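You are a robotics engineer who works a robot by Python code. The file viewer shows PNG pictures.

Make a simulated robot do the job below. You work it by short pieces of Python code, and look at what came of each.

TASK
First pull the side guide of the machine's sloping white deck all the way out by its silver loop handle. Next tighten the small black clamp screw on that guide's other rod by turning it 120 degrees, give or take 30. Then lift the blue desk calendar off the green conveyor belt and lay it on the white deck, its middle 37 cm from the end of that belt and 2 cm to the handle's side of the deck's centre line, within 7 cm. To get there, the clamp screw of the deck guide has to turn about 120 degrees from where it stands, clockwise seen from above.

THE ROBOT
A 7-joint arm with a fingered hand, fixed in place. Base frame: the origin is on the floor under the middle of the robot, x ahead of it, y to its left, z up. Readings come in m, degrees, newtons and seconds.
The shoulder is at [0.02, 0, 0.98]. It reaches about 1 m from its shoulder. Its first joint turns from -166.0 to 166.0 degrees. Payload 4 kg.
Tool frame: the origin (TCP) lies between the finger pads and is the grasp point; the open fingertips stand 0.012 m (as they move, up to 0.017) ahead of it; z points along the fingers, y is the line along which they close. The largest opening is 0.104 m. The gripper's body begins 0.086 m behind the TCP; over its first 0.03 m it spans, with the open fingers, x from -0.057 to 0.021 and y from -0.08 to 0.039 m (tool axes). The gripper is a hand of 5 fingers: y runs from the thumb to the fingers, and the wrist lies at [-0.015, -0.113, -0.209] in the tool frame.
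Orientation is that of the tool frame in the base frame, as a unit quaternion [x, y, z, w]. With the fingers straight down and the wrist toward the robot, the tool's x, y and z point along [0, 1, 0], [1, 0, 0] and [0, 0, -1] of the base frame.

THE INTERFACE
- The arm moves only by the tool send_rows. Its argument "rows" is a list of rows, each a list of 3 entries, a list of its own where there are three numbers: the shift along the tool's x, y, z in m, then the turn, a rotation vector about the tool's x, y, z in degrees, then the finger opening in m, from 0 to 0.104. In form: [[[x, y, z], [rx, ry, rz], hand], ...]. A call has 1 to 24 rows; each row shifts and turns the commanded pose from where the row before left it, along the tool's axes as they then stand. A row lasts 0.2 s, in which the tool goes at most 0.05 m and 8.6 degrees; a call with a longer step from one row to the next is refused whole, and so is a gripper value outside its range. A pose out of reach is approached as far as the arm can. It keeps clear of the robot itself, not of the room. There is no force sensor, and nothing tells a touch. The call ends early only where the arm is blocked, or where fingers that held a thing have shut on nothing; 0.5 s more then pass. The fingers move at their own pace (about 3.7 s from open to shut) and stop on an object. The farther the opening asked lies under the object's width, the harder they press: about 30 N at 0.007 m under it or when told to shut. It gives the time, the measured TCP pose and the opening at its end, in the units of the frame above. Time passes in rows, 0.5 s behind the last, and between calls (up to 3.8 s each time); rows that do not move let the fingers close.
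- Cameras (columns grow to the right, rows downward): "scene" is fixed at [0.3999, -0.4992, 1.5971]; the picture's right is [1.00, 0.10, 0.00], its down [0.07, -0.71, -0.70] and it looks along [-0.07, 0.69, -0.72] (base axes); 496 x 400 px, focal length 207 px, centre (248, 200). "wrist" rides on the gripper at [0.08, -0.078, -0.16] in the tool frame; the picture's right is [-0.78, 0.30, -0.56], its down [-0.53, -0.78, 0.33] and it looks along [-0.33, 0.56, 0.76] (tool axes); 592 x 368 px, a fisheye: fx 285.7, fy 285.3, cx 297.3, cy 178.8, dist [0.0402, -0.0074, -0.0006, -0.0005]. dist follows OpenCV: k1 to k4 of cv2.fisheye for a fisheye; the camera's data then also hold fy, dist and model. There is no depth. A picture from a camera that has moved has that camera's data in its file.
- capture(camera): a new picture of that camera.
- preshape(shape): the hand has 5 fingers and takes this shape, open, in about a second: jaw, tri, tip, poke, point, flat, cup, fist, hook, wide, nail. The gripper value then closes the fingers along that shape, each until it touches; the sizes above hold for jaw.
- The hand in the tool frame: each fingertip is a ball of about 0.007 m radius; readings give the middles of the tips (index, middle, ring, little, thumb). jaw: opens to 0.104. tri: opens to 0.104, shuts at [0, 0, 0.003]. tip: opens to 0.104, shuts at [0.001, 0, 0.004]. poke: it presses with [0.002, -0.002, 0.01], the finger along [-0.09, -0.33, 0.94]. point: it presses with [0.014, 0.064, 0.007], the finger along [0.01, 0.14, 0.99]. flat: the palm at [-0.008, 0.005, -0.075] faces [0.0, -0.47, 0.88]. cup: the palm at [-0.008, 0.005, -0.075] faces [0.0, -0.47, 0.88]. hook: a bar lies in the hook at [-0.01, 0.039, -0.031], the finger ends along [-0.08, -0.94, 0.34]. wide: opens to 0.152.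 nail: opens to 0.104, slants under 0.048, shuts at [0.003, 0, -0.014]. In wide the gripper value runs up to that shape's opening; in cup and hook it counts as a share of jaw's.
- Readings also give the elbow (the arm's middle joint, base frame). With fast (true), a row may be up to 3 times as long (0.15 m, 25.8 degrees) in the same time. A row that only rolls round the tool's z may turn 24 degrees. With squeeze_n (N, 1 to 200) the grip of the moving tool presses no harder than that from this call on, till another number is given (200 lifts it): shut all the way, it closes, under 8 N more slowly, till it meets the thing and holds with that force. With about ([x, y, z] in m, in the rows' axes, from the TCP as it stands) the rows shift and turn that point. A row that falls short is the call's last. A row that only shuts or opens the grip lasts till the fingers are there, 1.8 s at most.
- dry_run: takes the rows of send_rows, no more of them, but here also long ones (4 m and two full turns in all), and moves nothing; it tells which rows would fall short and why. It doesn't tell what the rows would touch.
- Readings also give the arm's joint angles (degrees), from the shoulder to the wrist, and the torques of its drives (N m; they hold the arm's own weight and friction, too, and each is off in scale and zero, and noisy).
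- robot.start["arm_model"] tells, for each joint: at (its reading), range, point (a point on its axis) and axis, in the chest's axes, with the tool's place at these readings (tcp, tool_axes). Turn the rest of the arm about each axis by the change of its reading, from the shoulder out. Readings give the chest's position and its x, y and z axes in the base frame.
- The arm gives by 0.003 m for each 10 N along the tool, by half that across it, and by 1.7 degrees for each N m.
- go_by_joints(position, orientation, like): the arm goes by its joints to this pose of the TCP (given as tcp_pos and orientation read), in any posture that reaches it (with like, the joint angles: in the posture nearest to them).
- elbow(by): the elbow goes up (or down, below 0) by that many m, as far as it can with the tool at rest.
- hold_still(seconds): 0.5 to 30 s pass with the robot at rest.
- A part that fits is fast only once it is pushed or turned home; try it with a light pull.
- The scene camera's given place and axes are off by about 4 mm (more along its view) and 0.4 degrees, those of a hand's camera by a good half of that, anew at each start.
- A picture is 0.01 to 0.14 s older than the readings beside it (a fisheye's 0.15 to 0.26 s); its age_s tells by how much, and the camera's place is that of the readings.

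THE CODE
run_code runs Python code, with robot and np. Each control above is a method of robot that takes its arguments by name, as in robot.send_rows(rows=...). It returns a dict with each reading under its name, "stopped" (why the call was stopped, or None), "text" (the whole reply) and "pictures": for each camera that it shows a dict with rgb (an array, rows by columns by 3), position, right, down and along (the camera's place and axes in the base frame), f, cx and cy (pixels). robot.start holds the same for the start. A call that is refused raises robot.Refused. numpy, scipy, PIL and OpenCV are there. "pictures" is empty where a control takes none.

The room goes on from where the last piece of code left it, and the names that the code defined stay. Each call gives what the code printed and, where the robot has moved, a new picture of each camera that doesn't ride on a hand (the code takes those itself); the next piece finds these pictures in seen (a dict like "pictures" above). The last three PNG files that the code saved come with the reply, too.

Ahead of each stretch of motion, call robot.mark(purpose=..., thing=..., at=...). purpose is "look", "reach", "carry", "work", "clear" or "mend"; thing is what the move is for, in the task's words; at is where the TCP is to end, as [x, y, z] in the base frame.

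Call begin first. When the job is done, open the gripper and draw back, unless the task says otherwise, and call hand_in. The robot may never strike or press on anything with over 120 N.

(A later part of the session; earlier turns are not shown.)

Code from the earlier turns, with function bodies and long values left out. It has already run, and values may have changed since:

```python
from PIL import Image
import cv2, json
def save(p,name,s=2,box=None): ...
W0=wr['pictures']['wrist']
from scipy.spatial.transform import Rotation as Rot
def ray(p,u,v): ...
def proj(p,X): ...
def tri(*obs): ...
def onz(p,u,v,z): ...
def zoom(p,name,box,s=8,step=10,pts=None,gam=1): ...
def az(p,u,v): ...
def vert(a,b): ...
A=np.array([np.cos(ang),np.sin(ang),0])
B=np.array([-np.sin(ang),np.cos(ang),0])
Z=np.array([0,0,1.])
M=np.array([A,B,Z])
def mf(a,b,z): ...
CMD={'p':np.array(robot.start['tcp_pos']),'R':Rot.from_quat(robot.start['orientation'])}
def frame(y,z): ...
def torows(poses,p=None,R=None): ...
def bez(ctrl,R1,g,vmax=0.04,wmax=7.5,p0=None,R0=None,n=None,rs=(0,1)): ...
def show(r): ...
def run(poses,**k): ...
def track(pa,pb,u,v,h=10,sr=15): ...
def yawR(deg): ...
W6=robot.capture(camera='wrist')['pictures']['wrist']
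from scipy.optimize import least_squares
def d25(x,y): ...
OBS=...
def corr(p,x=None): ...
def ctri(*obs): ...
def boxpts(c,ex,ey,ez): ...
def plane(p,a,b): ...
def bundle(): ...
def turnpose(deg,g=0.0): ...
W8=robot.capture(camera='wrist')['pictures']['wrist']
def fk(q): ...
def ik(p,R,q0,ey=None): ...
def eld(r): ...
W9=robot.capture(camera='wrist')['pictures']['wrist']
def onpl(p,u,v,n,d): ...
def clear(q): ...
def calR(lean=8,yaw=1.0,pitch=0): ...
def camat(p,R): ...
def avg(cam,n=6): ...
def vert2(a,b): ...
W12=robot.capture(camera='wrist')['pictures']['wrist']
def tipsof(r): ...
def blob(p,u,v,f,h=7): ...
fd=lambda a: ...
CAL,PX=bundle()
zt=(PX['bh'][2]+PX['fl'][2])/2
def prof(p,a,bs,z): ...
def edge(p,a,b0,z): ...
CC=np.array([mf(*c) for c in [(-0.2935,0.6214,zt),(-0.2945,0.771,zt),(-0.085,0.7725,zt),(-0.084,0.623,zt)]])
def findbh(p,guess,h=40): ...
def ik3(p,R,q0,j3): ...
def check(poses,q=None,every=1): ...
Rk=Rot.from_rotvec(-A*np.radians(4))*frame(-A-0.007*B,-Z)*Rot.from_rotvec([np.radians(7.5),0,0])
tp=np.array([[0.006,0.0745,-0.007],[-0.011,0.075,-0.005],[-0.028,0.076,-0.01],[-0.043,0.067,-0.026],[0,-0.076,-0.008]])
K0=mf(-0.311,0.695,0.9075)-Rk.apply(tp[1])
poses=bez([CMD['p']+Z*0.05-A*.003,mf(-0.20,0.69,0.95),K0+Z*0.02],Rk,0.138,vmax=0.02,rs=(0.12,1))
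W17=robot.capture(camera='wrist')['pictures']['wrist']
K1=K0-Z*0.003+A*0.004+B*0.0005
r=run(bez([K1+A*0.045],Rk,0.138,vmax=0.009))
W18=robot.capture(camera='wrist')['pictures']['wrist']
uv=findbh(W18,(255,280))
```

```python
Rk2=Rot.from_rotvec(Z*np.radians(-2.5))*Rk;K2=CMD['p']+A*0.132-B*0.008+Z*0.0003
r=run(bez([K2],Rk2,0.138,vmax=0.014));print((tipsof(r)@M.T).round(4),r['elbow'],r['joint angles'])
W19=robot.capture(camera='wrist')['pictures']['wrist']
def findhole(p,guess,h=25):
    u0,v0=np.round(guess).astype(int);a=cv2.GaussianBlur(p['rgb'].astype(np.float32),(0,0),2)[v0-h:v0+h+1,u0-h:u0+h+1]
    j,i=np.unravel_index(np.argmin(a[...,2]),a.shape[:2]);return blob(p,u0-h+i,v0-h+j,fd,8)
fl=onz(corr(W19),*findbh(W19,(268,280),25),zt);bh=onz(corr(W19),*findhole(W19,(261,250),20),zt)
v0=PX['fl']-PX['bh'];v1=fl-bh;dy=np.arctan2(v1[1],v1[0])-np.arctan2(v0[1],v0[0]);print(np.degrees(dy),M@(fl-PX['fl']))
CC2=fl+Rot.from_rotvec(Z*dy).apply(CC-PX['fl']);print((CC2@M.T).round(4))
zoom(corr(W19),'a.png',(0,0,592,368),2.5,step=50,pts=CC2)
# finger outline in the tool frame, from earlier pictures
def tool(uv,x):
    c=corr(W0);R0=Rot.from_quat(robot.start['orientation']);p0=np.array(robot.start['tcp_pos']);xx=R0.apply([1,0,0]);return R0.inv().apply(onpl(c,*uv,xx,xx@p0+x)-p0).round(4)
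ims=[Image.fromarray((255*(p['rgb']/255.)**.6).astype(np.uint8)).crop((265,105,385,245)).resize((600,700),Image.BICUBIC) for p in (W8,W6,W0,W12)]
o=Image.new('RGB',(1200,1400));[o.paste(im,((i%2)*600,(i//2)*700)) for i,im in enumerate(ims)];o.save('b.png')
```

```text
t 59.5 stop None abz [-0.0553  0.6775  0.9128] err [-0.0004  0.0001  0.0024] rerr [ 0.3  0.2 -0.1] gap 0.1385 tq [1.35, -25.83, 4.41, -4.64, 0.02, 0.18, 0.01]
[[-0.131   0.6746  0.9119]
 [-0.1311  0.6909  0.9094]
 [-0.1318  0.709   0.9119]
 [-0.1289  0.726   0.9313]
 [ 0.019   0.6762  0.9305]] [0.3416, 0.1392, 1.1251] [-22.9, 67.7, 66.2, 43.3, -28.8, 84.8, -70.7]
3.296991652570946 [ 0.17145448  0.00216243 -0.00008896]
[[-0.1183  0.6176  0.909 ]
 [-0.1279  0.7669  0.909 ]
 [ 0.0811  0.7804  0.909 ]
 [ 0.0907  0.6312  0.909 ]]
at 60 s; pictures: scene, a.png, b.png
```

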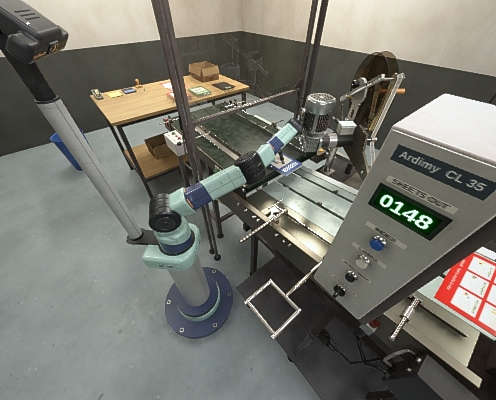

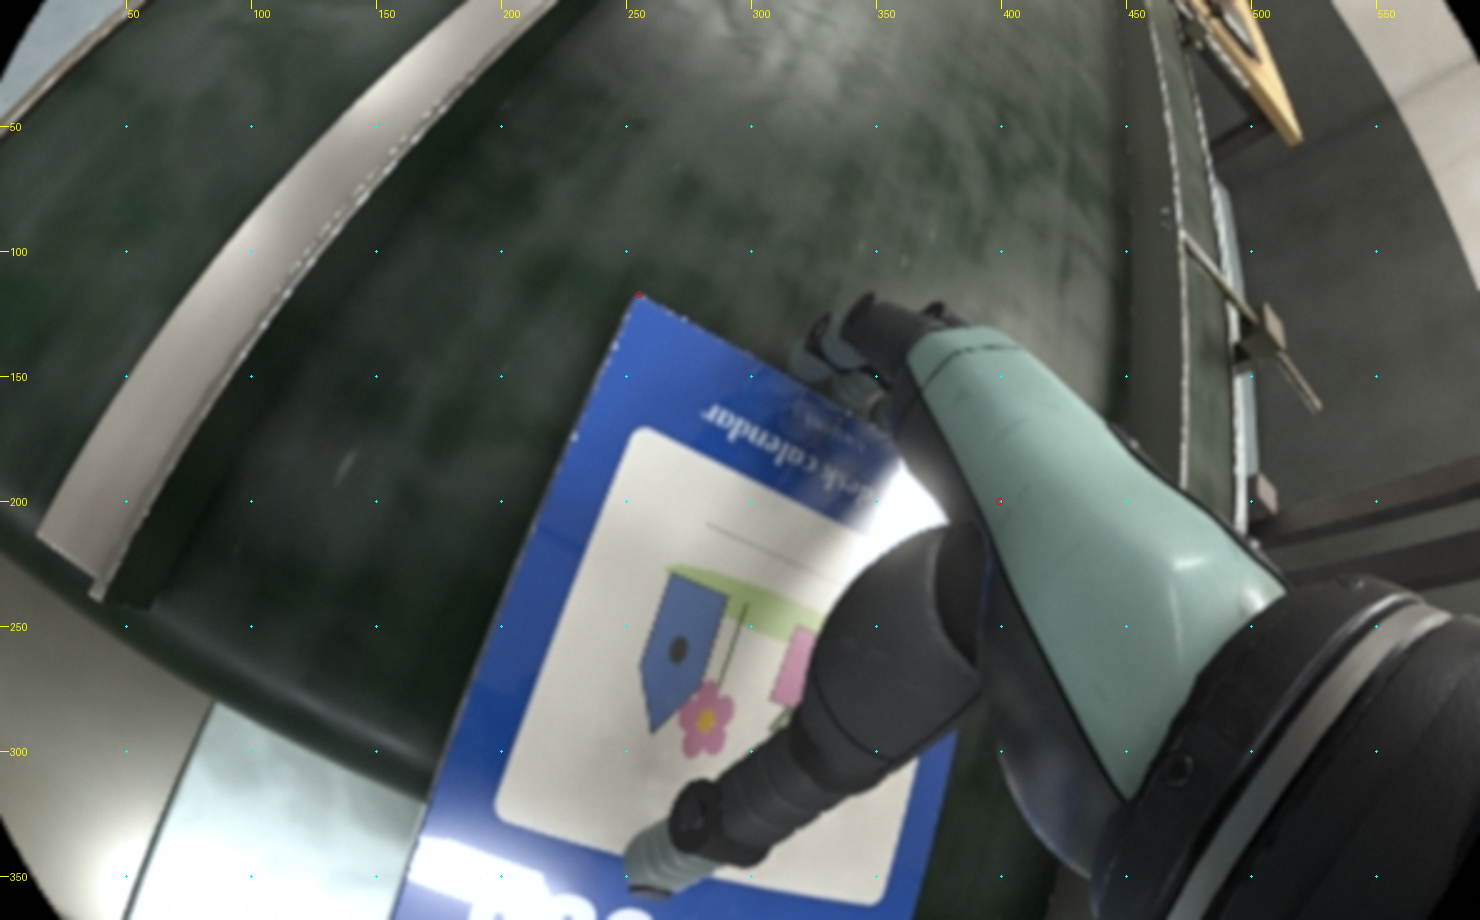

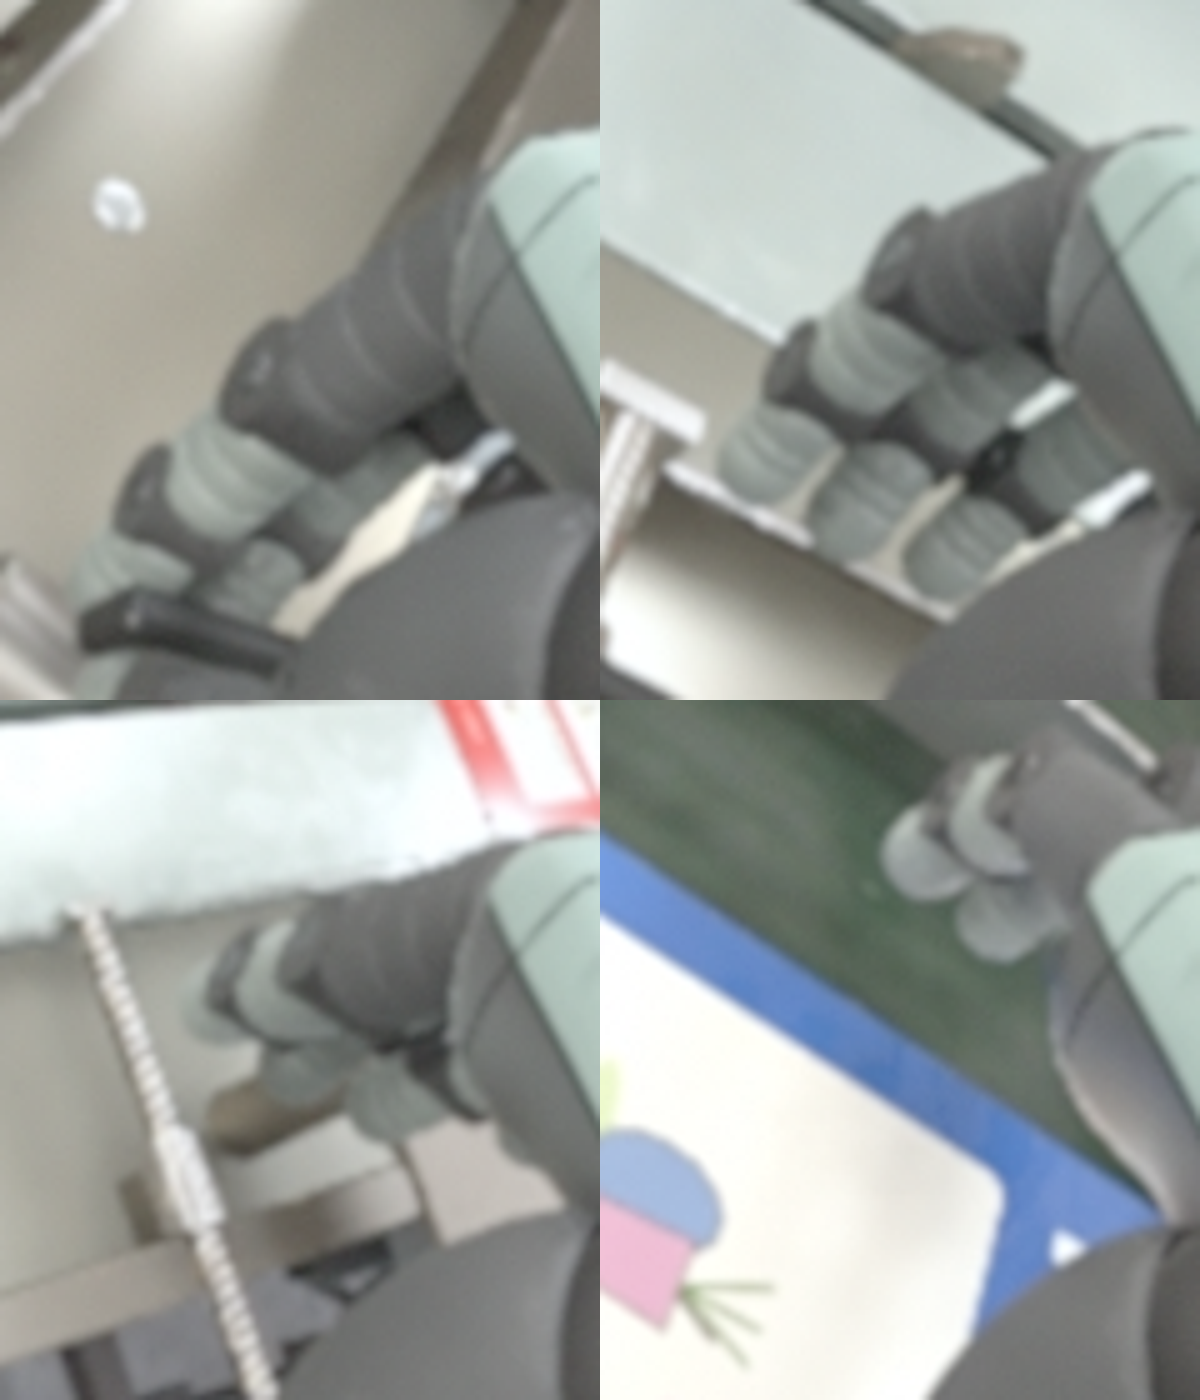

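```python
for g,a_,b_,t_ in [(0,(293.5,203.5),(317,178),(292,248)),(.042,(302.5,176),(324,155),(279,278)),(.104,(311,157),(326,149),(272,302)),(.152,(335,122),(351,117),(274,326))]:
    print(g,'DIP',tool(a_,.0145),'PIP',tool(b_,.016),'thumb IP',tool(t_,.011))
n,d=plane(W19,d25(10,565),d25(420,800));print('belt tangent',(M@n).round(4),d)
# deck
for nm,o in [('dot1',OBS['dot1']),('dot2',OBS['dot2']),('hole',OBS['hole']),('traybolt',[(W8,*d25(722,365)),(W9,*d25(492,335))]),('lug1top',[(W0,170,111.5),(W6,*d25(868,282)),(W8,*d25(308,33))]),('lug1foot',[(W0,155,121),(W6,*d25(808,290)),(W8,*d25(240,118))])]: print(nm,ctri(*o))
e=[plane(W0,(41,204),(108,187)),plane(W6,d25(285,165),d25(750,428)),plane(W8,d25(10,775),d25(860,8)),plane(W9,d25(260,20),d25(315,890)),plane(W19,d25(212,705),d25(135,915))]
for a in (0.1,0.25,0.4,0.55):
    X=np.linalg.lstsq(np.array([n for n,_ in e]+[A]),np.array([d for _,d in e]+[a]),rcond=None);print('near edge',(M@X[0]).round(4),np.sqrt(X[1]))
```

```text
0 DIP [ 0.0145  0.0093 -0.013 ] PIP [ 0.016   0.0199 -0.0352] thumb IP [ 0.011  -0.023  -0.0245]
0.042 DIP [ 0.0145  0.0332 -0.0111] PIP [ 0.016   0.0395 -0.0344] thumb IP [ 0.011  -0.0413 -0.0218]
0.104 DIP [ 0.0145  0.0501 -0.0134] PIP [ 0.016   0.045  -0.0344] thumb IP [ 0.011  -0.0554 -0.0235]
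0.152 DIP [ 0.0145  0.0758 -0.0316] PIP [ 0.016   0.0636 -0.0536] thumb IP [ 0.011  -0.0679 -0.0339]
belt tangent [0.9859 0.0196 0.1659] 0.19342572792839036
dot1 (array([0.0549, 0.7488, 0.7891]), [0.0016, 0.0014, 0.0013])
dot2 (array([0.212 , 0.7469, 0.8111]), [0.0018, 0.0013, 0.0021, 0.0018, 0.0006])
hole (array([0.4116, 0.9025, 0.8363]), [0.0009, 0.0009])
traybolt (array([0.3481, 0.4601, 0.8267]), [0.0003, 0.0003])
lug1top (array([0.2971, 0.6746, 0.848 ]), [0.002, 0.0037, 0.0025])
lug1foot (array([0.2743, 0.6774, 0.8105]), [0.0014, 0.0011, 0.0009])
near edge [0.1    0.5513 0.7958] [0.00170546]
near edge [0.2499 0.5556 0.8108] [0.00526066]
near edge [0.3998 0.5599 0.8257] [0.00911499]
near edge [0.5497 0.5642 0.8406] [0.01300516]
at 60 s; pictures: none, as the robot has not moved
```

```python
def pinR(az,psi,roll=0):
    d=A*np.cos(np.radians(az))+B*np.sin(np.radians(az));s=np.radians(psi)
    R=frame(-np.sin(s)*d-np.cos(s)*Z,np.cos(s)*d-np.sin(s)*Z)
    return Rot.from_rotvec(-B*np.radians(roll))*R
def path(fn,g,vmax=0.04,wmax=8.3,ease=2.5):
    for N in range(1,200):
        w=np.minimum(1,np.minimum(np.arange(N)+.8,N-np.arange(N)-.2)/ease);ts=np.cumsum(w)/w.sum()
        poses=[(*fn(min(t,1.)),g(t) if callable(g) else g) for t in ts];rows=torows(poses,*fn(0.))
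        if max(np.linalg.norm(r[0]) for r in rows)<=vmax and max(np.linalg.norm(r[1]) for r in rows)<=wmax: return poses
def bz(C,t):
    c=np.array(C,float)
    while len(c)>1:c=c[:-1]*(1-t)+c[1:]*t
    return c[0]
Rp=pinR(176,8);Pn=mf(0.054,0.696,0.9062);Pre=mf(0.118,0.6915,0.908)
p0,R0=CMD['p'],CMD['R'];rv=(Rp*R0.inv()).as_rotvec();print(np.degrees(np.linalg.norm(rv)),M@rv/np.linalg.norm(rv))
if rv[2]>0: rv=rv-2*np.pi*rv/np.linalg.norm(rv)
C=[p0,p0+Z*0.11-A*0.012,mf(0.0,0.69,1.03),mf(0.15,0.70,1.03),mf(0.135,0.69,0.94),Pre]
fn=lambda t:(bz(C,t),Rot.from_rotvec(rv*np.clip((t-0.02)/0.98,0,1))*R0)
poses=path(fn,lambda t:0.138 if t<0.08 else 0.05,wmax=8.55,ease=2);print(len(poses))
q=check(poses+[(Pn,Rp,.05)],every=2)
for i,(p,R,g) in enumerate(poses):
    h=max(0.033,0.076-max(0,i-3)*0.2*0.014)
    T=(p+R.apply([[0.006,h,0],[-0.011,h,0],[-0.028,h,-.004],[-0.043,h,-.018],[0,-h,0],[-.05,.035,-.07]]))@M.T;k=np.argmin(T[:,2]);print(i,round(h,3),T[k].round(3))
print(robot.dry_run(rows=torows(poses[:24]))['text'])
```

```text
179.0916769807377 [-0.60575969  0.00445133 -0.79563521]
23
[-0.056  0.677  0.92 ] [-23.  67.  66.  42. -28.  86. -71.] e 0.0 wr [0.031 0.705 1.141] cam [-0.002  0.607  1.094] post 0.31
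[-0.052  0.679  0.959] [-28.  68.  66.  30. -28.  95. -57.] e 0.0 wr [0.042 0.722 1.173] cam [-0.012  0.628  1.143] post 0.3
[-0.037  0.681  0.986] [-35.  72.  66.  10. -30. 108. -45.] e 0.0 wr [0.07  0.739 1.191] cam [-0.005  0.656  1.177] post 0.27
[-0.012  0.684  1.003] [-36.  73.  66.   2. -29. 112. -33.] e 9.1 wr [0.111 0.736 1.197] cam [0.018 0.686 1.195] post 0.27
[0.019 0.688 1.01 ] [-32.  73.  66.   2. -27. 112. -18.] e 16.9 wr [0.158 0.73  1.191] cam [0.053 0.717 1.2  ] post 0.28
[0.052 0.69  1.008] [-28.  75.  66.   2. -25. 112.  -4.] e 21.2 wr [0.206 0.722 1.178] cam [0.095 0.744 1.191] post 0.3
[0.082 0.692 1.   ] [-25.  76.  66.   2. -24. 113.  11.] e 21.6 wr [0.249 0.714 1.158] cam [0.14  0.765 1.171] post 0.31
[0.105 0.693 0.984] [-22.  78.  66.   2. -23. 113.  25.] e 17.7 wr [0.284 0.708 1.133] cam [0.183 0.779 1.141] post 0.32
[0.12  0.693 0.964] [-20.  80.  66.   2. -22. 113.  39.] e 9.4 wr [0.308 0.703 1.106] cam [0.22  0.785 1.105] post 0.32
[0.126 0.692 0.941] [-15.  80.  66.  13. -20. 108.  56.] e 0.0 wr [0.32  0.698 1.08 ] cam [0.247 0.782 1.065] post 0.33
[0.123 0.691 0.919] [ -6.  77.  66.  31. -18.  96.  74.] e 0.0 wr [0.316 0.676 1.059] cam [0.264 0.771 1.028] post 0.35
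[0.118 0.692 0.908] [ -2.  76.  66.  39. -18.  90.  86.] e 0.0 wr [0.308 0.663 1.049] cam [0.271 0.761 1.008] post 0.35
[0.054 0.696 0.906] [ -3.  74.  66.  47. -17.  82.  90.] e 0.0 wr [0.244 0.668 1.048] cam [0.207 0.766 1.006] post 0.35
0 0.076 [-0.131  0.69   0.91 ]
1 0.076 [-0.129  0.698  0.928]
2 0.076 [-0.119  0.723  0.945]
3 0.076 [-0.107  0.73   0.956]
4 0.073 [-0.089  0.735  0.964]
5 0.07 [-0.069  0.739  0.969]
6 0.068 [-0.047  0.741  0.972]
7 0.065 [-0.023  0.742  0.972]
8 0.062 [0.001 0.741 0.971]
9 0.059 [0.042 0.751 0.967]
10 0.056 [0.066 0.745 0.962]
11 0.054 [0.089 0.737 0.955]
12 0.051 [0.109 0.729 0.948]
13 0.048 [0.126 0.719 0.94 ]
14 0.045 [0.14  0.709 0.932]
15 0.042 [0.15  0.699 0.924]
16 0.04 [0.157 0.688 0.915]
17 0.037 [0.16  0.678 0.907]
18 0.034 [0.159 0.669 0.9  ]
19 0.033 [0.155 0.661 0.892]
20 0.033 [0.133 0.668 0.884]
21 0.033 [0.127 0.664 0.878]
22 0.033 [0.123 0.697 0.875]
would fall short: row 6, 7, 8, 9, 10, 11, 12, 13, 14, 15, 16, 17, 18, 19, 20, 21 (row 6: joint 4 at its end (1 is at the shoulder); short by 0.009 m and 5.0 degrees; another posture of the arm reaches the last pose)
fingertips at the last pose, as now bent (base frame): [[0.593, 0.39, 0.835], [0.579, 0.38, 0.834], [0.569, 0.366, 0.834], [0.569, 0.341, 0.841], [0.574, 0.403, 0.985]]
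at 60 s; pictures: scene
```

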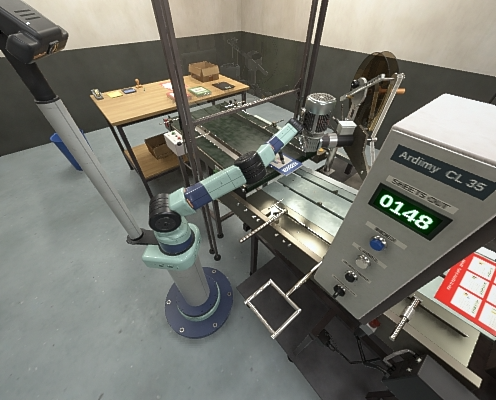

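```python
C=[p0,p0+Z*0.11-A*0.012,mf(0.0,0.66,1.03),mf(0.15,0.64,1.03),mf(0.135,0.675,0.94),Pre]
def fn(t):
    u=np.clip((t-0.02)/0.98,0,1);return bz(C,t),Rot.from_rotvec(A*np.radians(9)*np.sin(np.pi*u))*Rot.from_rotvec(rv*u)*R0
poses=path(fn,lambda t:0.138 if t<0.08 else 0.05,wmax=8.55,ease=2);print(len(poses))
q=check(poses+[(Pn,Rp,.05)],every=3)
for i,(p,R,g) in enumerate(poses):
    h=max(0.033,0.076-max(0,i-3)*0.2*0.014)
    T=(p+R.apply([[0.006,h,0],[-0.011,h,0],[-0.028,h,-.004],[-0.043,h,-.018],[0,-h,0],[-.05,.035,-.07]]))@M.T;k=np.argmin(T[:,2])
    if i%2==0:print(i,T[k].round(3),T.min(0).round(3))
print(robot.dry_run(rows=torows(poses[:24]))['text'])
```

```text
25
[-0.056  0.677  0.919] [-23.  67.  66.  42. -29.  86. -71.] e 0.0 wr [0.031 0.704 1.14 ] cam [-0.002  0.607  1.093] post 0.31
[-0.048  0.674  0.97 ] [-25.  66.  66.  34. -27.  92. -52.] e 0.0 wr [0.05  0.711 1.184] cam [-0.011  0.622  1.154] post 0.31
[-0.019  0.669  0.999] [-24.  66.  66.  29. -24.  97. -34.] e 0.0 wr [0.098 0.711 1.202] cam [0.01  0.642 1.19 ] post 0.31
[0.022 0.663 1.01 ] [-20.  67.  66.  26. -22. 100. -17.] e 0.0 wr [0.162 0.706 1.198] cam [0.057 0.667 1.202] post 0.32
[0.067 0.66  1.005] [-15.  69.  66.  25. -20. 102.   1.] e 0.0 wr [0.228 0.697 1.176] cam [0.117 0.695 1.19 ] post 0.33
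[0.102 0.662 0.987] [-11.  72.  66.  25. -18. 102.  20.] e 0.0 wr [0.282 0.687 1.141] cam [0.177 0.724 1.156] post 0.34
[0.122 0.67  0.959] [ -7.  75.  66.  28. -18.  99.  42.] e 0.0 wr [0.314 0.677 1.101] cam [0.227 0.748 1.105] post 0.35
[0.125 0.682 0.928] [ -4.  76.  66.  34. -17.  94.  66.] e 0.0 wr [0.319 0.669 1.066] cam [0.258 0.762 1.046] post 0.35
[0.118 0.692 0.908] [ -2.  76.  66.  39. -18.  90.  86.] e 0.0 wr [0.308 0.663 1.049] cam [0.271 0.761 1.008] post 0.35
[0.054 0.696 0.906] [ -3.  74.  66.  47. -17.  82.  90.] e 0.0 wr [0.244 0.668 1.048] cam [0.207 0.766 1.006] post 0.35
0 [-0.131  0.69   0.909] [-0.132  0.673  0.909]
2 [-0.124  0.702  0.943] [-0.128  0.66   0.943]
4 [-0.095  0.727  0.965] [-0.11   0.644  0.965]
6 [-0.058  0.727  0.977] [-0.078  0.632  0.977]
8 [-0.014  0.723  0.98 ] [-0.039  0.623  0.98 ]
10 [0.03  0.714 0.976] [0.002 0.619 0.976]
12 [0.089 0.712 0.965] [0.042 0.62  0.965]
14 [0.124 0.695 0.949] [0.077 0.626 0.949]
16 [0.147 0.678 0.931] [0.103 0.637 0.931]
18 [0.159 0.664 0.915] [0.12  0.652 0.915]
20 [0.158 0.655 0.897] [0.123 0.655 0.897]
22 [0.148 0.65  0.883] [0.118 0.646 0.883]
24 [0.123 0.697 0.875] [0.113 0.636 0.875]
every row is in reach
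fingertips at the last pose, as now bent (base frame): [[0.596, 0.39, 0.839], [0.582, 0.38, 0.837], [0.572, 0.366, 0.836], [0.573, 0.341, 0.843], [0.572, 0.398, 0.988]]
at 60 s; pictures: scene
```

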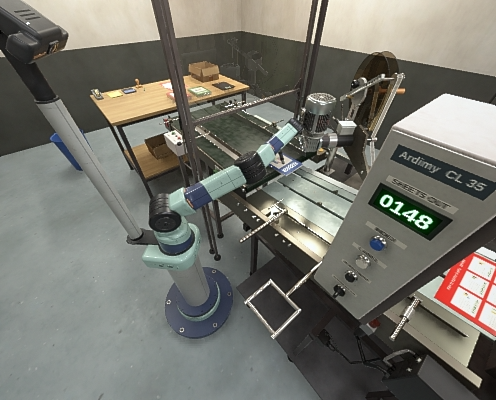

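```python
C[1]=p0+Z*0.11-A*0.03
poses=path(fn,lambda t:0.138 if t<0.08 else 0.05,wmax=8.58,ease=1.5);print(len(poses))
robot.mark(purpose='reach',thing='blue desk calendar',at=Pn.tolist())
r=run(poses);print(r['elbow'],r['joint angles'],r['fingertips']);print((tipsof(r)@M.T).round(4))
W20=robot.capture(camera='wrist')['pictures']['wrist']
zoom(corr(W20),'a.png',(0,0,592,368),2.5,step=50,pts=np.r_[CC2,CC2-Z*.008,[fl,bh]])
```

```text
25
t 64.9 stop None abz [0.1202 0.6902 0.913 ] err [0.0003 0.0006 0.0012] rerr [-0.1 -0.1 -0.1] gap 0.0501 tq [-0.36, -26.71, 4.54, -5.62, 0.83, 0.28, -0.06]
t 65.7 stop None abz [0.1182 0.6911 0.9079] err [ 0.0002 -0.0004 -0.0001] rerr [ 0.1  0.  -0.1] gap 0.0501 tq [-0.17, -26.71, 4.56, -5.52, 0.84, 0.23, 0.01]
[0.3784, 0.032, 1.1017] [-5.0, 71.1, 49.9, 39.7, -2.3, 88.3, 80.1] [[0.0065, 0.0321, 0.0039], [-0.0104, 0.0316, 0.0033], [-0.0284, 0.0331, 0.0009], [-0.0421, 0.0352, -0.0116], [-0.0003, -0.033, 0.0039]]
[[0.1193 0.6976 0.8756]
 [0.1186 0.6807 0.8761]
 [0.1199 0.6626 0.875 ]
 [0.1315 0.648  0.8746]
 [0.1098 0.6914 0.94  ]]
at 66 s; pictures: scene, a.png
```

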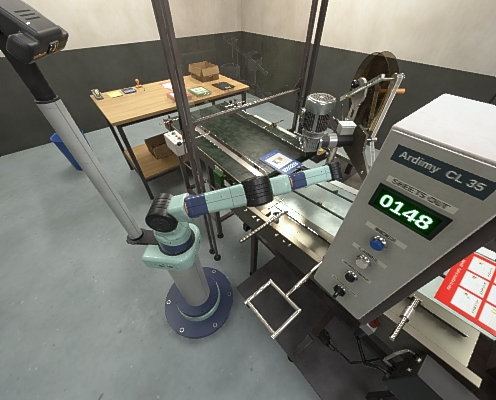

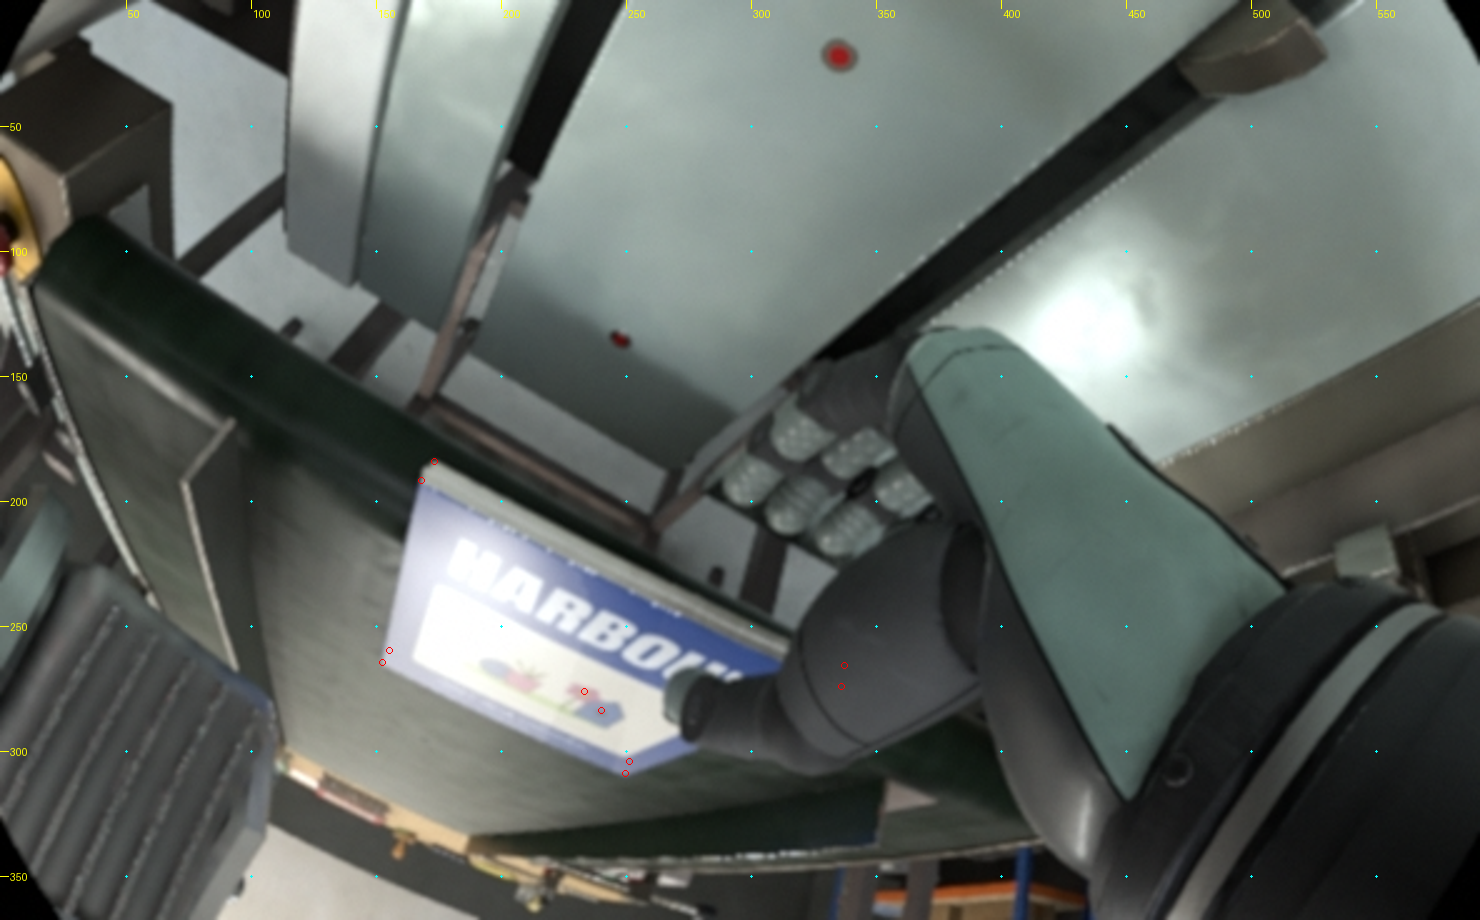

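```python
Pn=mf(0.053,0.697,0.9058)
robot.mark(purpose='reach',thing='blue desk calendar',at=Pn.tolist())
r=run(bez([Pn],Rp,0.036,vmax=0.016)+[(Pn,Rp,0.0)],squeeze_n=28);print(r['fingertips']);print((tipsof(r)@M.T).round(4))
W21=robot.capture(camera='wrist')['pictures']['wrist'];r21=r
zoom(corr(W21),'a.png',(0,0,592,368),2.5,step=50,pts=np.r_[CC2,CC2-Z*.008,[fl,bh]])
print(ctri(*OBS['dot1'],(W20,*d25(620,339))),ctri(*OBS['dot2'],(W20,*d25(839,56))))
```

```text
t 69.7 stop None abz [0.0517 0.6976 0.9065] err [-0.0013  0.0006  0.0007] rerr [ 0.2 -0.1 -0.1] gap 0.0038 tq [0.17, -26.06, 5.37, -5.6, 0.88, 0.26, 0.05]
[[0.0055, 0.0087, 0.0046], [-0.01, 0.0088, 0.0042], [-0.0267, 0.01, -0.0005], [-0.042, 0.0116, -0.0118], [0.0004, -0.0092, 0.0024]]
[[0.0488 0.7034 0.8973]
 [0.0481 0.6879 0.8972]
 [0.0517 0.6709 0.8966]
 [0.062  0.6548 0.8965]
 [0.0481 0.6982 0.9153]]
(array([0.0559, 0.7468, 0.7907]), [0.002, 0.0008, 0.0017, 0.0013]) (array([0.2124, 0.7472, 0.8106]), [0.0012, 0.0017, 0.0024, 0.0017, 0.0009, 0.002])
at 70 s; pictures: scene, a.png
```

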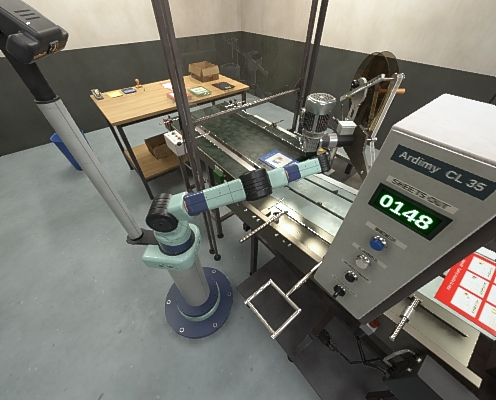

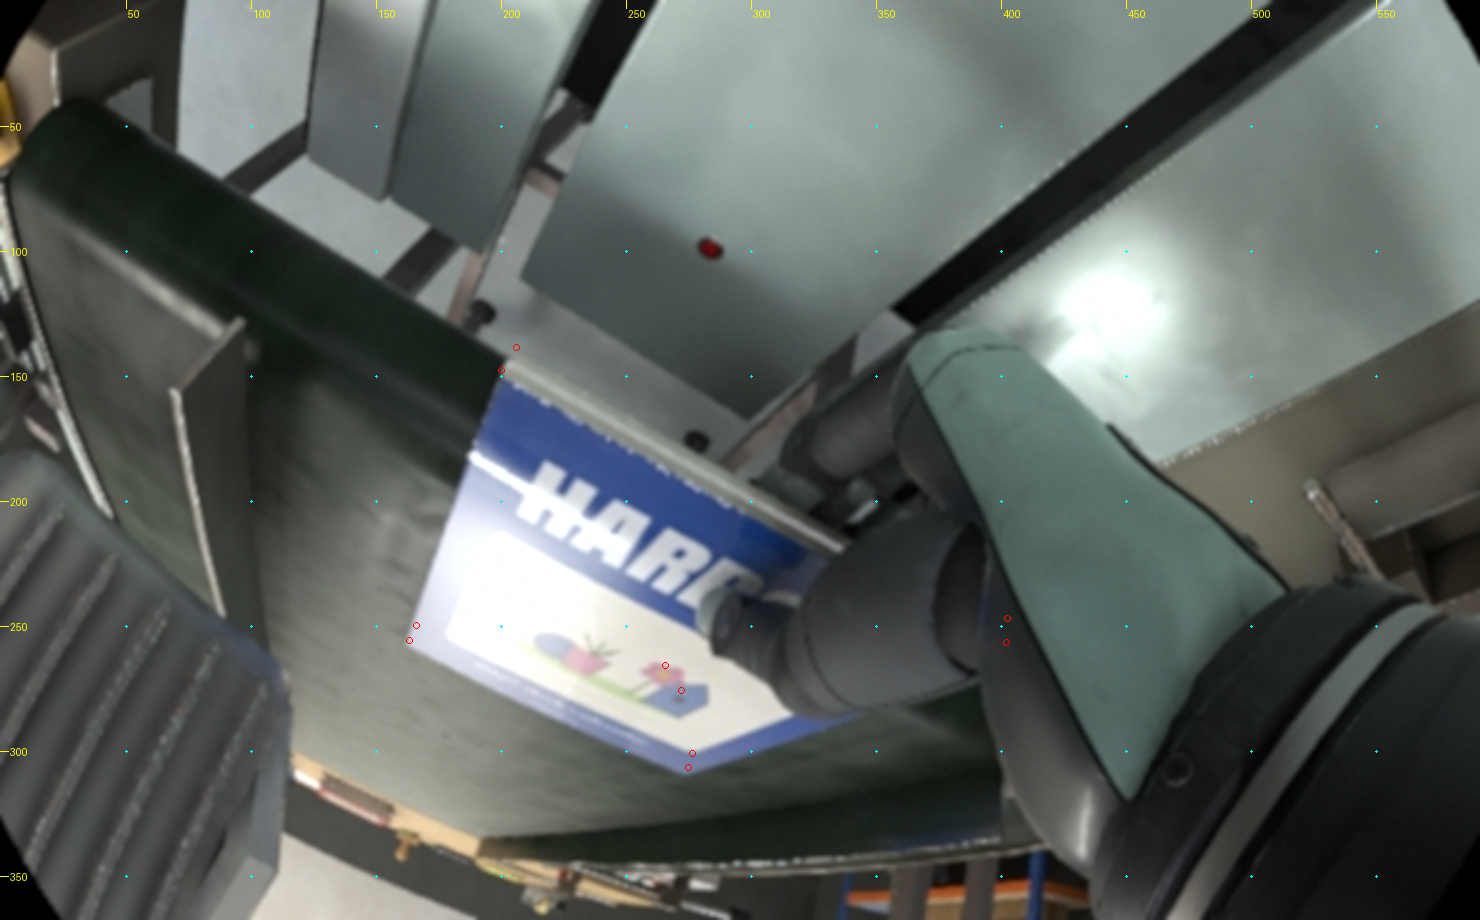

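```python
robot.mark(purpose='carry',thing='blue desk calendar',at=mf(0.40,0.62,0.86).tolist())
L1=mf(0.062,0.692,0.975)
r=run(bez([Pn+Z*0.04,L1],pinR(176,3),0.0,vmax=0.012));print(r['fingertips'],r['joint angles'],r['elbow']);r22=r
W22=robot.capture(camera='wrist')['pictures']['wrist']
zoom(corr(W22),'a.png',(130,110,380,330),5,step=10)
S22=robot.capture(camera='scene')['pictures']['scene'];zoom(S22,'b.png',(230,110,370,220),8)
```

```text
t 72.0 stop None abz [0.0628 0.6911 0.9743] err [ 0.0008 -0.0009 -0.0007] rerr [-0.  -0.1 -0. ] gap 0.0028 tq [0.35, -26.67, 6.46, -6.08, 1.65, 0.24, -0.06]
[[0.0055, 0.0087, 0.0046], [-0.0109, 0.0085, 0.0031], [-0.0264, 0.0069, -0.0006], [-0.0419, 0.0087, -0.0125], [0.001, -0.0094, 0.0017]] [-5.6, 66.4, 53.9, 44.0, 2.1, 87.2, 85.8] [0.3659, 0.0343, 1.1307]
at 72 s; pictures: scene, a.png, b.png
```

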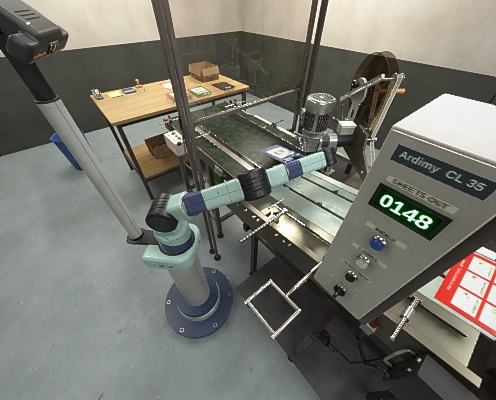

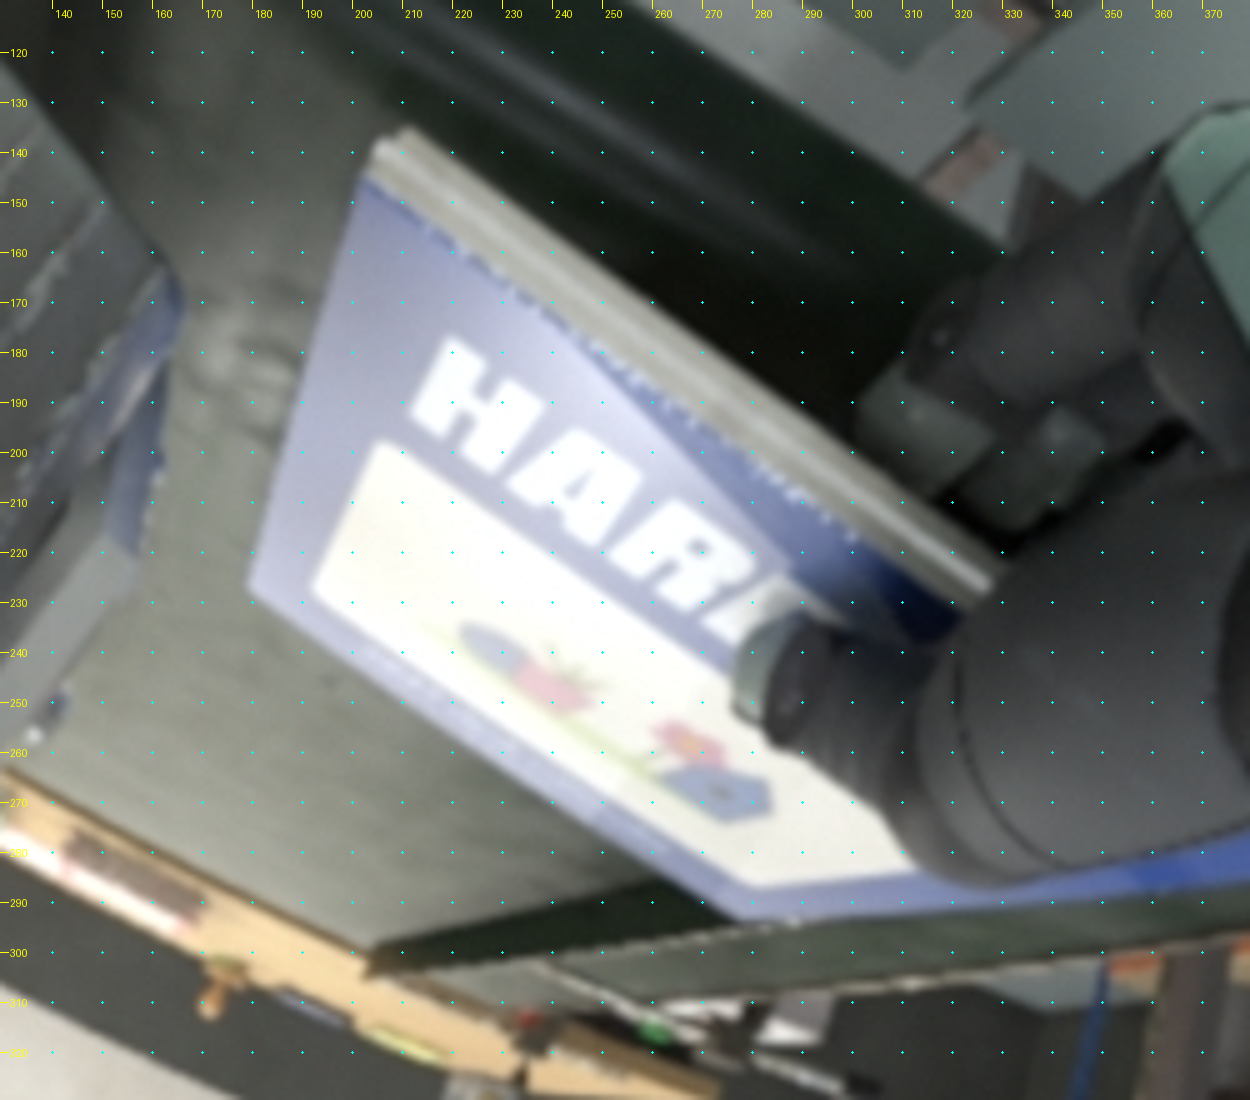

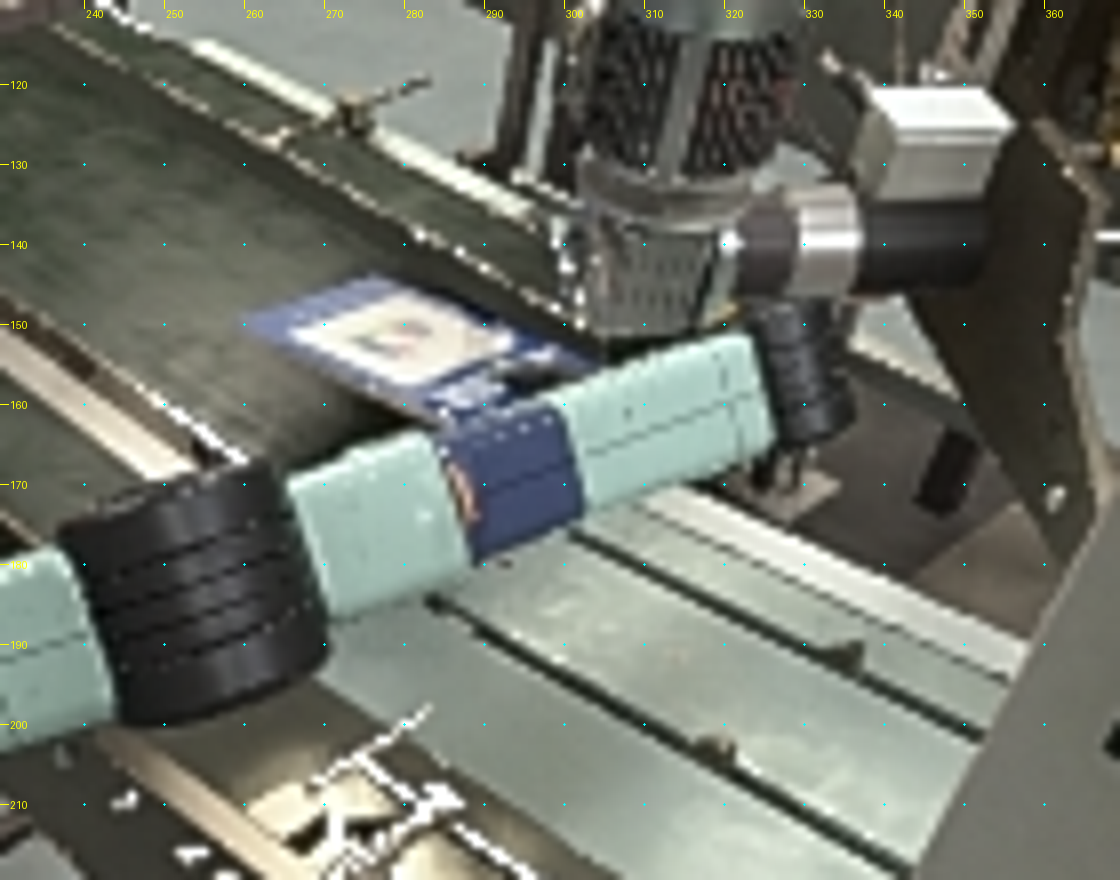

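```python
# calendar frame: origin = middle of top face, x toward the held (HARBOUR) end, z up
c0=CC.mean(0);ex=(CC[2]+CC[3]-CC[0]-CC[1]);ex/=np.linalg.norm(ex);Rcal0=Rot.from_matrix(np.c_[ex,np.cross(Z,ex),Z])
loc=lambda X:Rcal0.inv().apply(X-c0)*[1,1,0]
MOD={'c1':loc(CC[0]),'c2':loc(CC[1]),'c3':loc(CC[2]),'c4':loc(CC[3]),**{n:loc(PX[n]) for n in('bh','fl','w1','w2','w3')}}
def pnp(obs,c,R):
    def f(x):
        Q=Rot.from_rotvec(x[3:])*R;return np.concatenate([proj(corr(p),c+x[:3]+Q.apply(MOD[n]))-uv for p,n,uv in obs])
    o=least_squares(f,np.zeros(6));print('res',np.abs(o.fun).max().round(2));return c+o.x[:3],Rot.from_rotvec(o.x[3:])*R
cc,Rcc=pnp([(W22,'c1',(276.5,294)),(W22,'c2',(178.5,227)),(W22,'c3',(202.3,144.5)),(W22,'fl',(267,258.5)),(W22,'bh',(273.8,267.8)),(W22,'w2',(192.3,227.3)),(W22,'w3',(206,197.7)),(S22,'c1',(259,149.3)),(S22,'c2',(276.3,143.8))],mf(-.01,.695,.96),Rcal0)
pT,RT=np.array(r['tcp_pos']),Rot.from_quat(r['orientation'])
cT=RT.inv().apply(cc-pT);RcT=RT.inv()*Rcc
COR=np.array([MOD[k] for k in('c1','c2','c3','c4')])-[0,0,0.008]
print('centre',M@cc,'normal',M@Rcc.apply(Z),'in tool',cT,RcT.apply(Z));print(((cc+Rcc.apply(COR))@M.T).round(3));print((cT+RcT.apply(COR)).round(3))
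sl=0.121;dz=lambda a:0.8095+sl*(a-0.212);Nd=(Z-sl*A)/np.hypot(1,sl);Ad=(A+sl*Z)/np.hypot(1,sl);dd=Nd@mf(0.212,0.75,0.8095)
for nm,p,uv in [('near edge',W20,d25(1300,395)),('near edge',W21,d25(1300,405)),('near',W0,(80,194)),('near',W8,d25(700,115)),('far edge',W20,d25(375,200)),('far',W0,(230,45)),('rail out',W20,d25(287,150)),('rail out',W0,(230,33)),('lug front',W0,(172.5,118)),('lug front',W8,d25(318,80)),('lug2 front',W0,(162.5,68))]: print(nm,(M@onpl(corr(p),*uv,Nd,dd)).round(3))
```

```text
res 0.8
centre [-0.00996788  0.69340407  0.97436324] normal [-0.10322357  0.14401823  0.98417663] in tool [-0.0027585  -0.00399837  0.07261654] [ 0.13607725 -0.98890278  0.05961781]
[[-0.109  0.611  0.968]
 [-0.117  0.759  0.945]
 [ 0.091  0.773  0.965]
 [ 0.099  0.626  0.988]]
[[-0.092 -0.002  0.166]
 [ 0.055  0.019  0.185]
 [ 0.084  0.01  -0.022]
 [-0.063 -0.011 -0.041]]
near edge [0.243 0.549 0.813]
near edge [0.174 0.545 0.805]
near [0.099 0.551 0.796]
near [0.462 0.556 0.84 ]
far edge [0.05  0.871 0.79 ]
far [0.496 0.881 0.844]
rail out [0.047 0.922 0.79 ]
rail out [0.507 0.927 0.845]
lug front [0.31  0.676 0.821]
lug front [0.309 0.671 0.821]
lug2 front [0.308 0.813 0.821]
at 72 s; pictures: none, as the robot has not moved
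```

```python
Bt=(B-0.012*A);Bt-=Nd*(Bt@Nd);Bt/=np.linalg.norm(Bt);At=np.cross(Bt,Nd)
Rfin=Rot.from_matrix(np.c_[-Bt,At,Nd]);Cfin=mf(0.402,0.706,dz(0.402));E=Cfin+Bt*0.105
def held(tau,up=0):
    Q=Rot.from_rotvec(-At*np.radians(tau));Rc_=Q*Rfin;c=E+Q.apply(Cfin+Nd*0.008-E)+Nd*up
    R=Rc_*RcT.inv();return c-R.apply(cT),R
T1,RT1=held(21,0.012);print(M@T1,(M@RT1.as_matrix()).round(2))
poses=bez([mf(0.17,0.665,1.0),mf(0.37,0.63,1.0),T1+Z*0.05,T1],RT1,0.0,vmax=0.026,wmax=6)
print(len(poses));q=check(poses,every=4)
for p,R,_ in poses[::2]+poses[-1:]:
    X=(p+R.apply(cT+RcT.apply(COR)))@M.T;print(X[0].round(3),X[1].round(3))
print(robot.dry_run(rows=torows(poses[:24]))['text'])
```

```text
[0.38754093 0.6456394  0.90683972] [[ 0.95  0.26  0.15]
 [-0.07 -0.31  0.95]
 [ 0.29 -0.91 -0.28]]
23
[0.069 0.69  0.976] [-5. 66. 54. 45.  2. 86. 86.] e 0.0 wr [0.269 0.656 1.102] cam [0.231 0.755 1.064] post 0.35
[0.158 0.671 0.988] [ 8. 59. 54. 57.  2. 75. 92.] e 0.0 wr [0.331 0.584 1.128] cam [0.325 0.69  1.088] post 0.35
[0.255 0.654 0.988] [ 17.  54.  54.  63.  -1.  65. 100.] e 0.0 wr [0.383 0.522 1.14 ] cam [0.411 0.624 1.102] post 0.35
[0.331 0.645 0.975] [ 23.  52.  54.  69.  -8.  52. 111.] e 0.0 wr [0.401 0.482 1.135] cam [0.461 0.571 1.1  ] post 0.35
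[0.374 0.643 0.951] [ 25.  50.  54.  76. -23.  38. 134.] e 0.0 wr [0.38  0.469 1.113] cam [0.466 0.535 1.084] post 0.35
[0.387 0.645 0.917] [ 19.  47.  46.  83. -48.  27. 172.] e 0.9 wr [0.329 0.479 1.077] cam [0.432 0.516 1.056] post 0.35
[0.388 0.646 0.907] [  8.  43.  31.  84. -37.  22. 172.] e 2.6 wr [0.316 0.484 1.067] cam [0.419 0.513 1.047] post 0.35
[-0.105  0.615  0.969] [-0.109  0.763  0.947]
[-0.074  0.629  0.97 ] [-0.058  0.776  0.948]
[-0.029  0.646  0.967] [0.009 0.789 0.946]
[0.021 0.665 0.961] [0.081 0.801 0.943]
[0.072 0.686 0.952] [0.153 0.811 0.936]
[0.122 0.707 0.94 ] [0.221 0.819 0.928]
[0.169 0.729 0.925] [0.284 0.825 0.918]
[0.211 0.751 0.908] [0.339 0.828 0.905]
[0.248 0.771 0.888] [0.387 0.828 0.891]
[0.281 0.79  0.868] [0.426 0.825 0.877]
[0.311 0.804 0.846] [0.459 0.818 0.861]
[0.325 0.81  0.835] [0.474 0.812 0.853]
[0.325 0.81  0.835] [0.474 0.812 0.853]
every row is in reach
fingertips at the last pose, as now bent (base frame): [[0.738, 0.171, 0.899], [0.727, 0.183, 0.896], [0.714, 0.192, 0.893], [0.696, 0.196, 0.89], [0.735, 0.18, 0.915]]
at 72 s; pictures: scene
```

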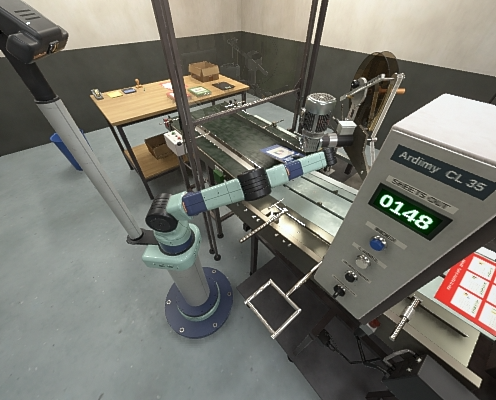

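```python
def tipT(g): return np.array([-0.011,g/2+0.0075,0.0035])
def relR(psi,az=0,roll=3):
    s=np.radians(psi);R=frame(-np.sin(s)*Bt-np.cos(s)*Nd,np.cos(s)*Bt-np.sin(s)*Nd)
    return Rot.from_rotvec(Nd*np.radians(az))*Rot.from_rotvec(-Bt*np.radians(roll))*R
tests=[('tau%d'%t,*held(t)) for t in(30,36,42)]
for nm,db in(('low',0.17),('out',0.24)):
    R=relR(45);tests.append((nm,E-Bt*db-At*0.02+Nd*0.01-R.apply(tipT(.075)),R))
for nm,p,R in tests:
    print(nm,(M@p).round(3));q=np.array([20,47,50,80,-40,35,160.])
    for j3 in(70,54,35,15,0,-20):
        q,e=ik3(p,R,q,j3);print('  ',q.round(0),round(e,1),(M@fk(q)[2][3]).round(2))
```

```text
tau30 [0.386 0.658 0.92 ]
   [  7.  46.  36.  75. -41.  39. 172.] 4.1 [0.23 0.18 1.25]
   [  6.  45.  34.  75. -40.  38. 172.] 2.4 [0.22 0.18 1.25]
   [  4.  44.  31.  75. -38.  37. 172.] 0.5 [0.21 0.19 1.25]
   [ -5.  41.  15.  76. -21.  34. 162.] 0.0 [0.17 0.21 1.27]
   [-15.  41.   0.  76.  -4.  32. 151.] 0.0 [0.14 0.23 1.27]
   [-27.  42. -20.  76.  20.  34. 136.] 0.0 [0.09 0.26 1.26]
tau36 [0.384 0.668 0.935]
   [  6.  49.  41.  67. -45.  52. 172.] 3.9 [0.23 0.2  1.23]
   [  4.  48.  38.  67. -44.  51. 172.] 2.1 [0.23 0.2  1.24]
   [  3.  47.  35.  68. -42.  50. 172.] 0.0 [0.22 0.2  1.24]
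   [ -8.  43.  15.  68. -23.  45. 162.] 0.0 [0.17 0.22 1.26]
   [-16.  43.   0.  68.  -8.  44. 154.] 0.0 [0.14 0.24 1.26]
   [-28.  44. -20.  68.  12.  44. 143.] 0.0 [0.09 0.27 1.25]
tau42 [0.382 0.679 0.949]
   [  4.  54.  49.  57. -53.  67. 172.] 3.5 [0.24 0.22 1.2 ]
   [  3.  53.  45.  58. -51.  65. 172.] 1.4 [0.24 0.22 1.21]
   [ -1.  50.  35.  58. -42.  62. 169.] 0.0 [0.21 0.23 1.23]
   [-11.  47.  15.  58. -24.  58. 162.] 0.0 [0.17 0.24 1.24]
   [-18.  46.   0.  58. -11.  56. 156.] 0.0 [0.14 0.26 1.25]
   [-28.  47. -20.  58.   7.  56. 147.] 0.0 [0.09 0.28 1.24]
low [0.386 0.67  0.876]
   [  7.  65.  60.  53. -61.  75. 172.] 2.0 [0.28 0.23 1.14]
   [  6.  63.  54.  53. -55.  72. 171.] 0.0 [0.27 0.23 1.15]
   [ -1.  57.  35.  53. -38.  66. 166.] 0.0 [0.23 0.25 1.19]
   [ -9.  54.  15.  53. -19.  63. 158.] 0.0 [0.19 0.27 1.2 ]
   [-16.  53.   0.  53.  -5.  62. 152.] 0.0 [0.16 0.28 1.21]
   [-25.  55. -20.  53.  13.  62. 144.] 0.0 [0.12 0.31 1.2 ]
out [0.387 0.6   0.876]
   [ 15.  54.  52.  70. -50.  65. 172.] 2.2 [0.28 0.17 1.2 ]
   [ 14.  53.  49.  70. -48.  64. 172.] 0.5 [0.27 0.17 1.21]
   [  7.  48.  35.  71. -35.  59. 166.] 0.0 [0.24 0.19 1.23]
   [ -4.  45.  15.  71. -18.  55. 157.] 0.0 [0.19 0.22 1.25]
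   [-13.  44.   0.  71.  -5.  54. 149.] 0.0 [0.15 0.24 1.25]
   [-24.  45. -20.  71.  13.  54. 139.] 0.0 [0.11 0.27 1.25]
at 72 s; pictures: none, as the robot has not moved
```

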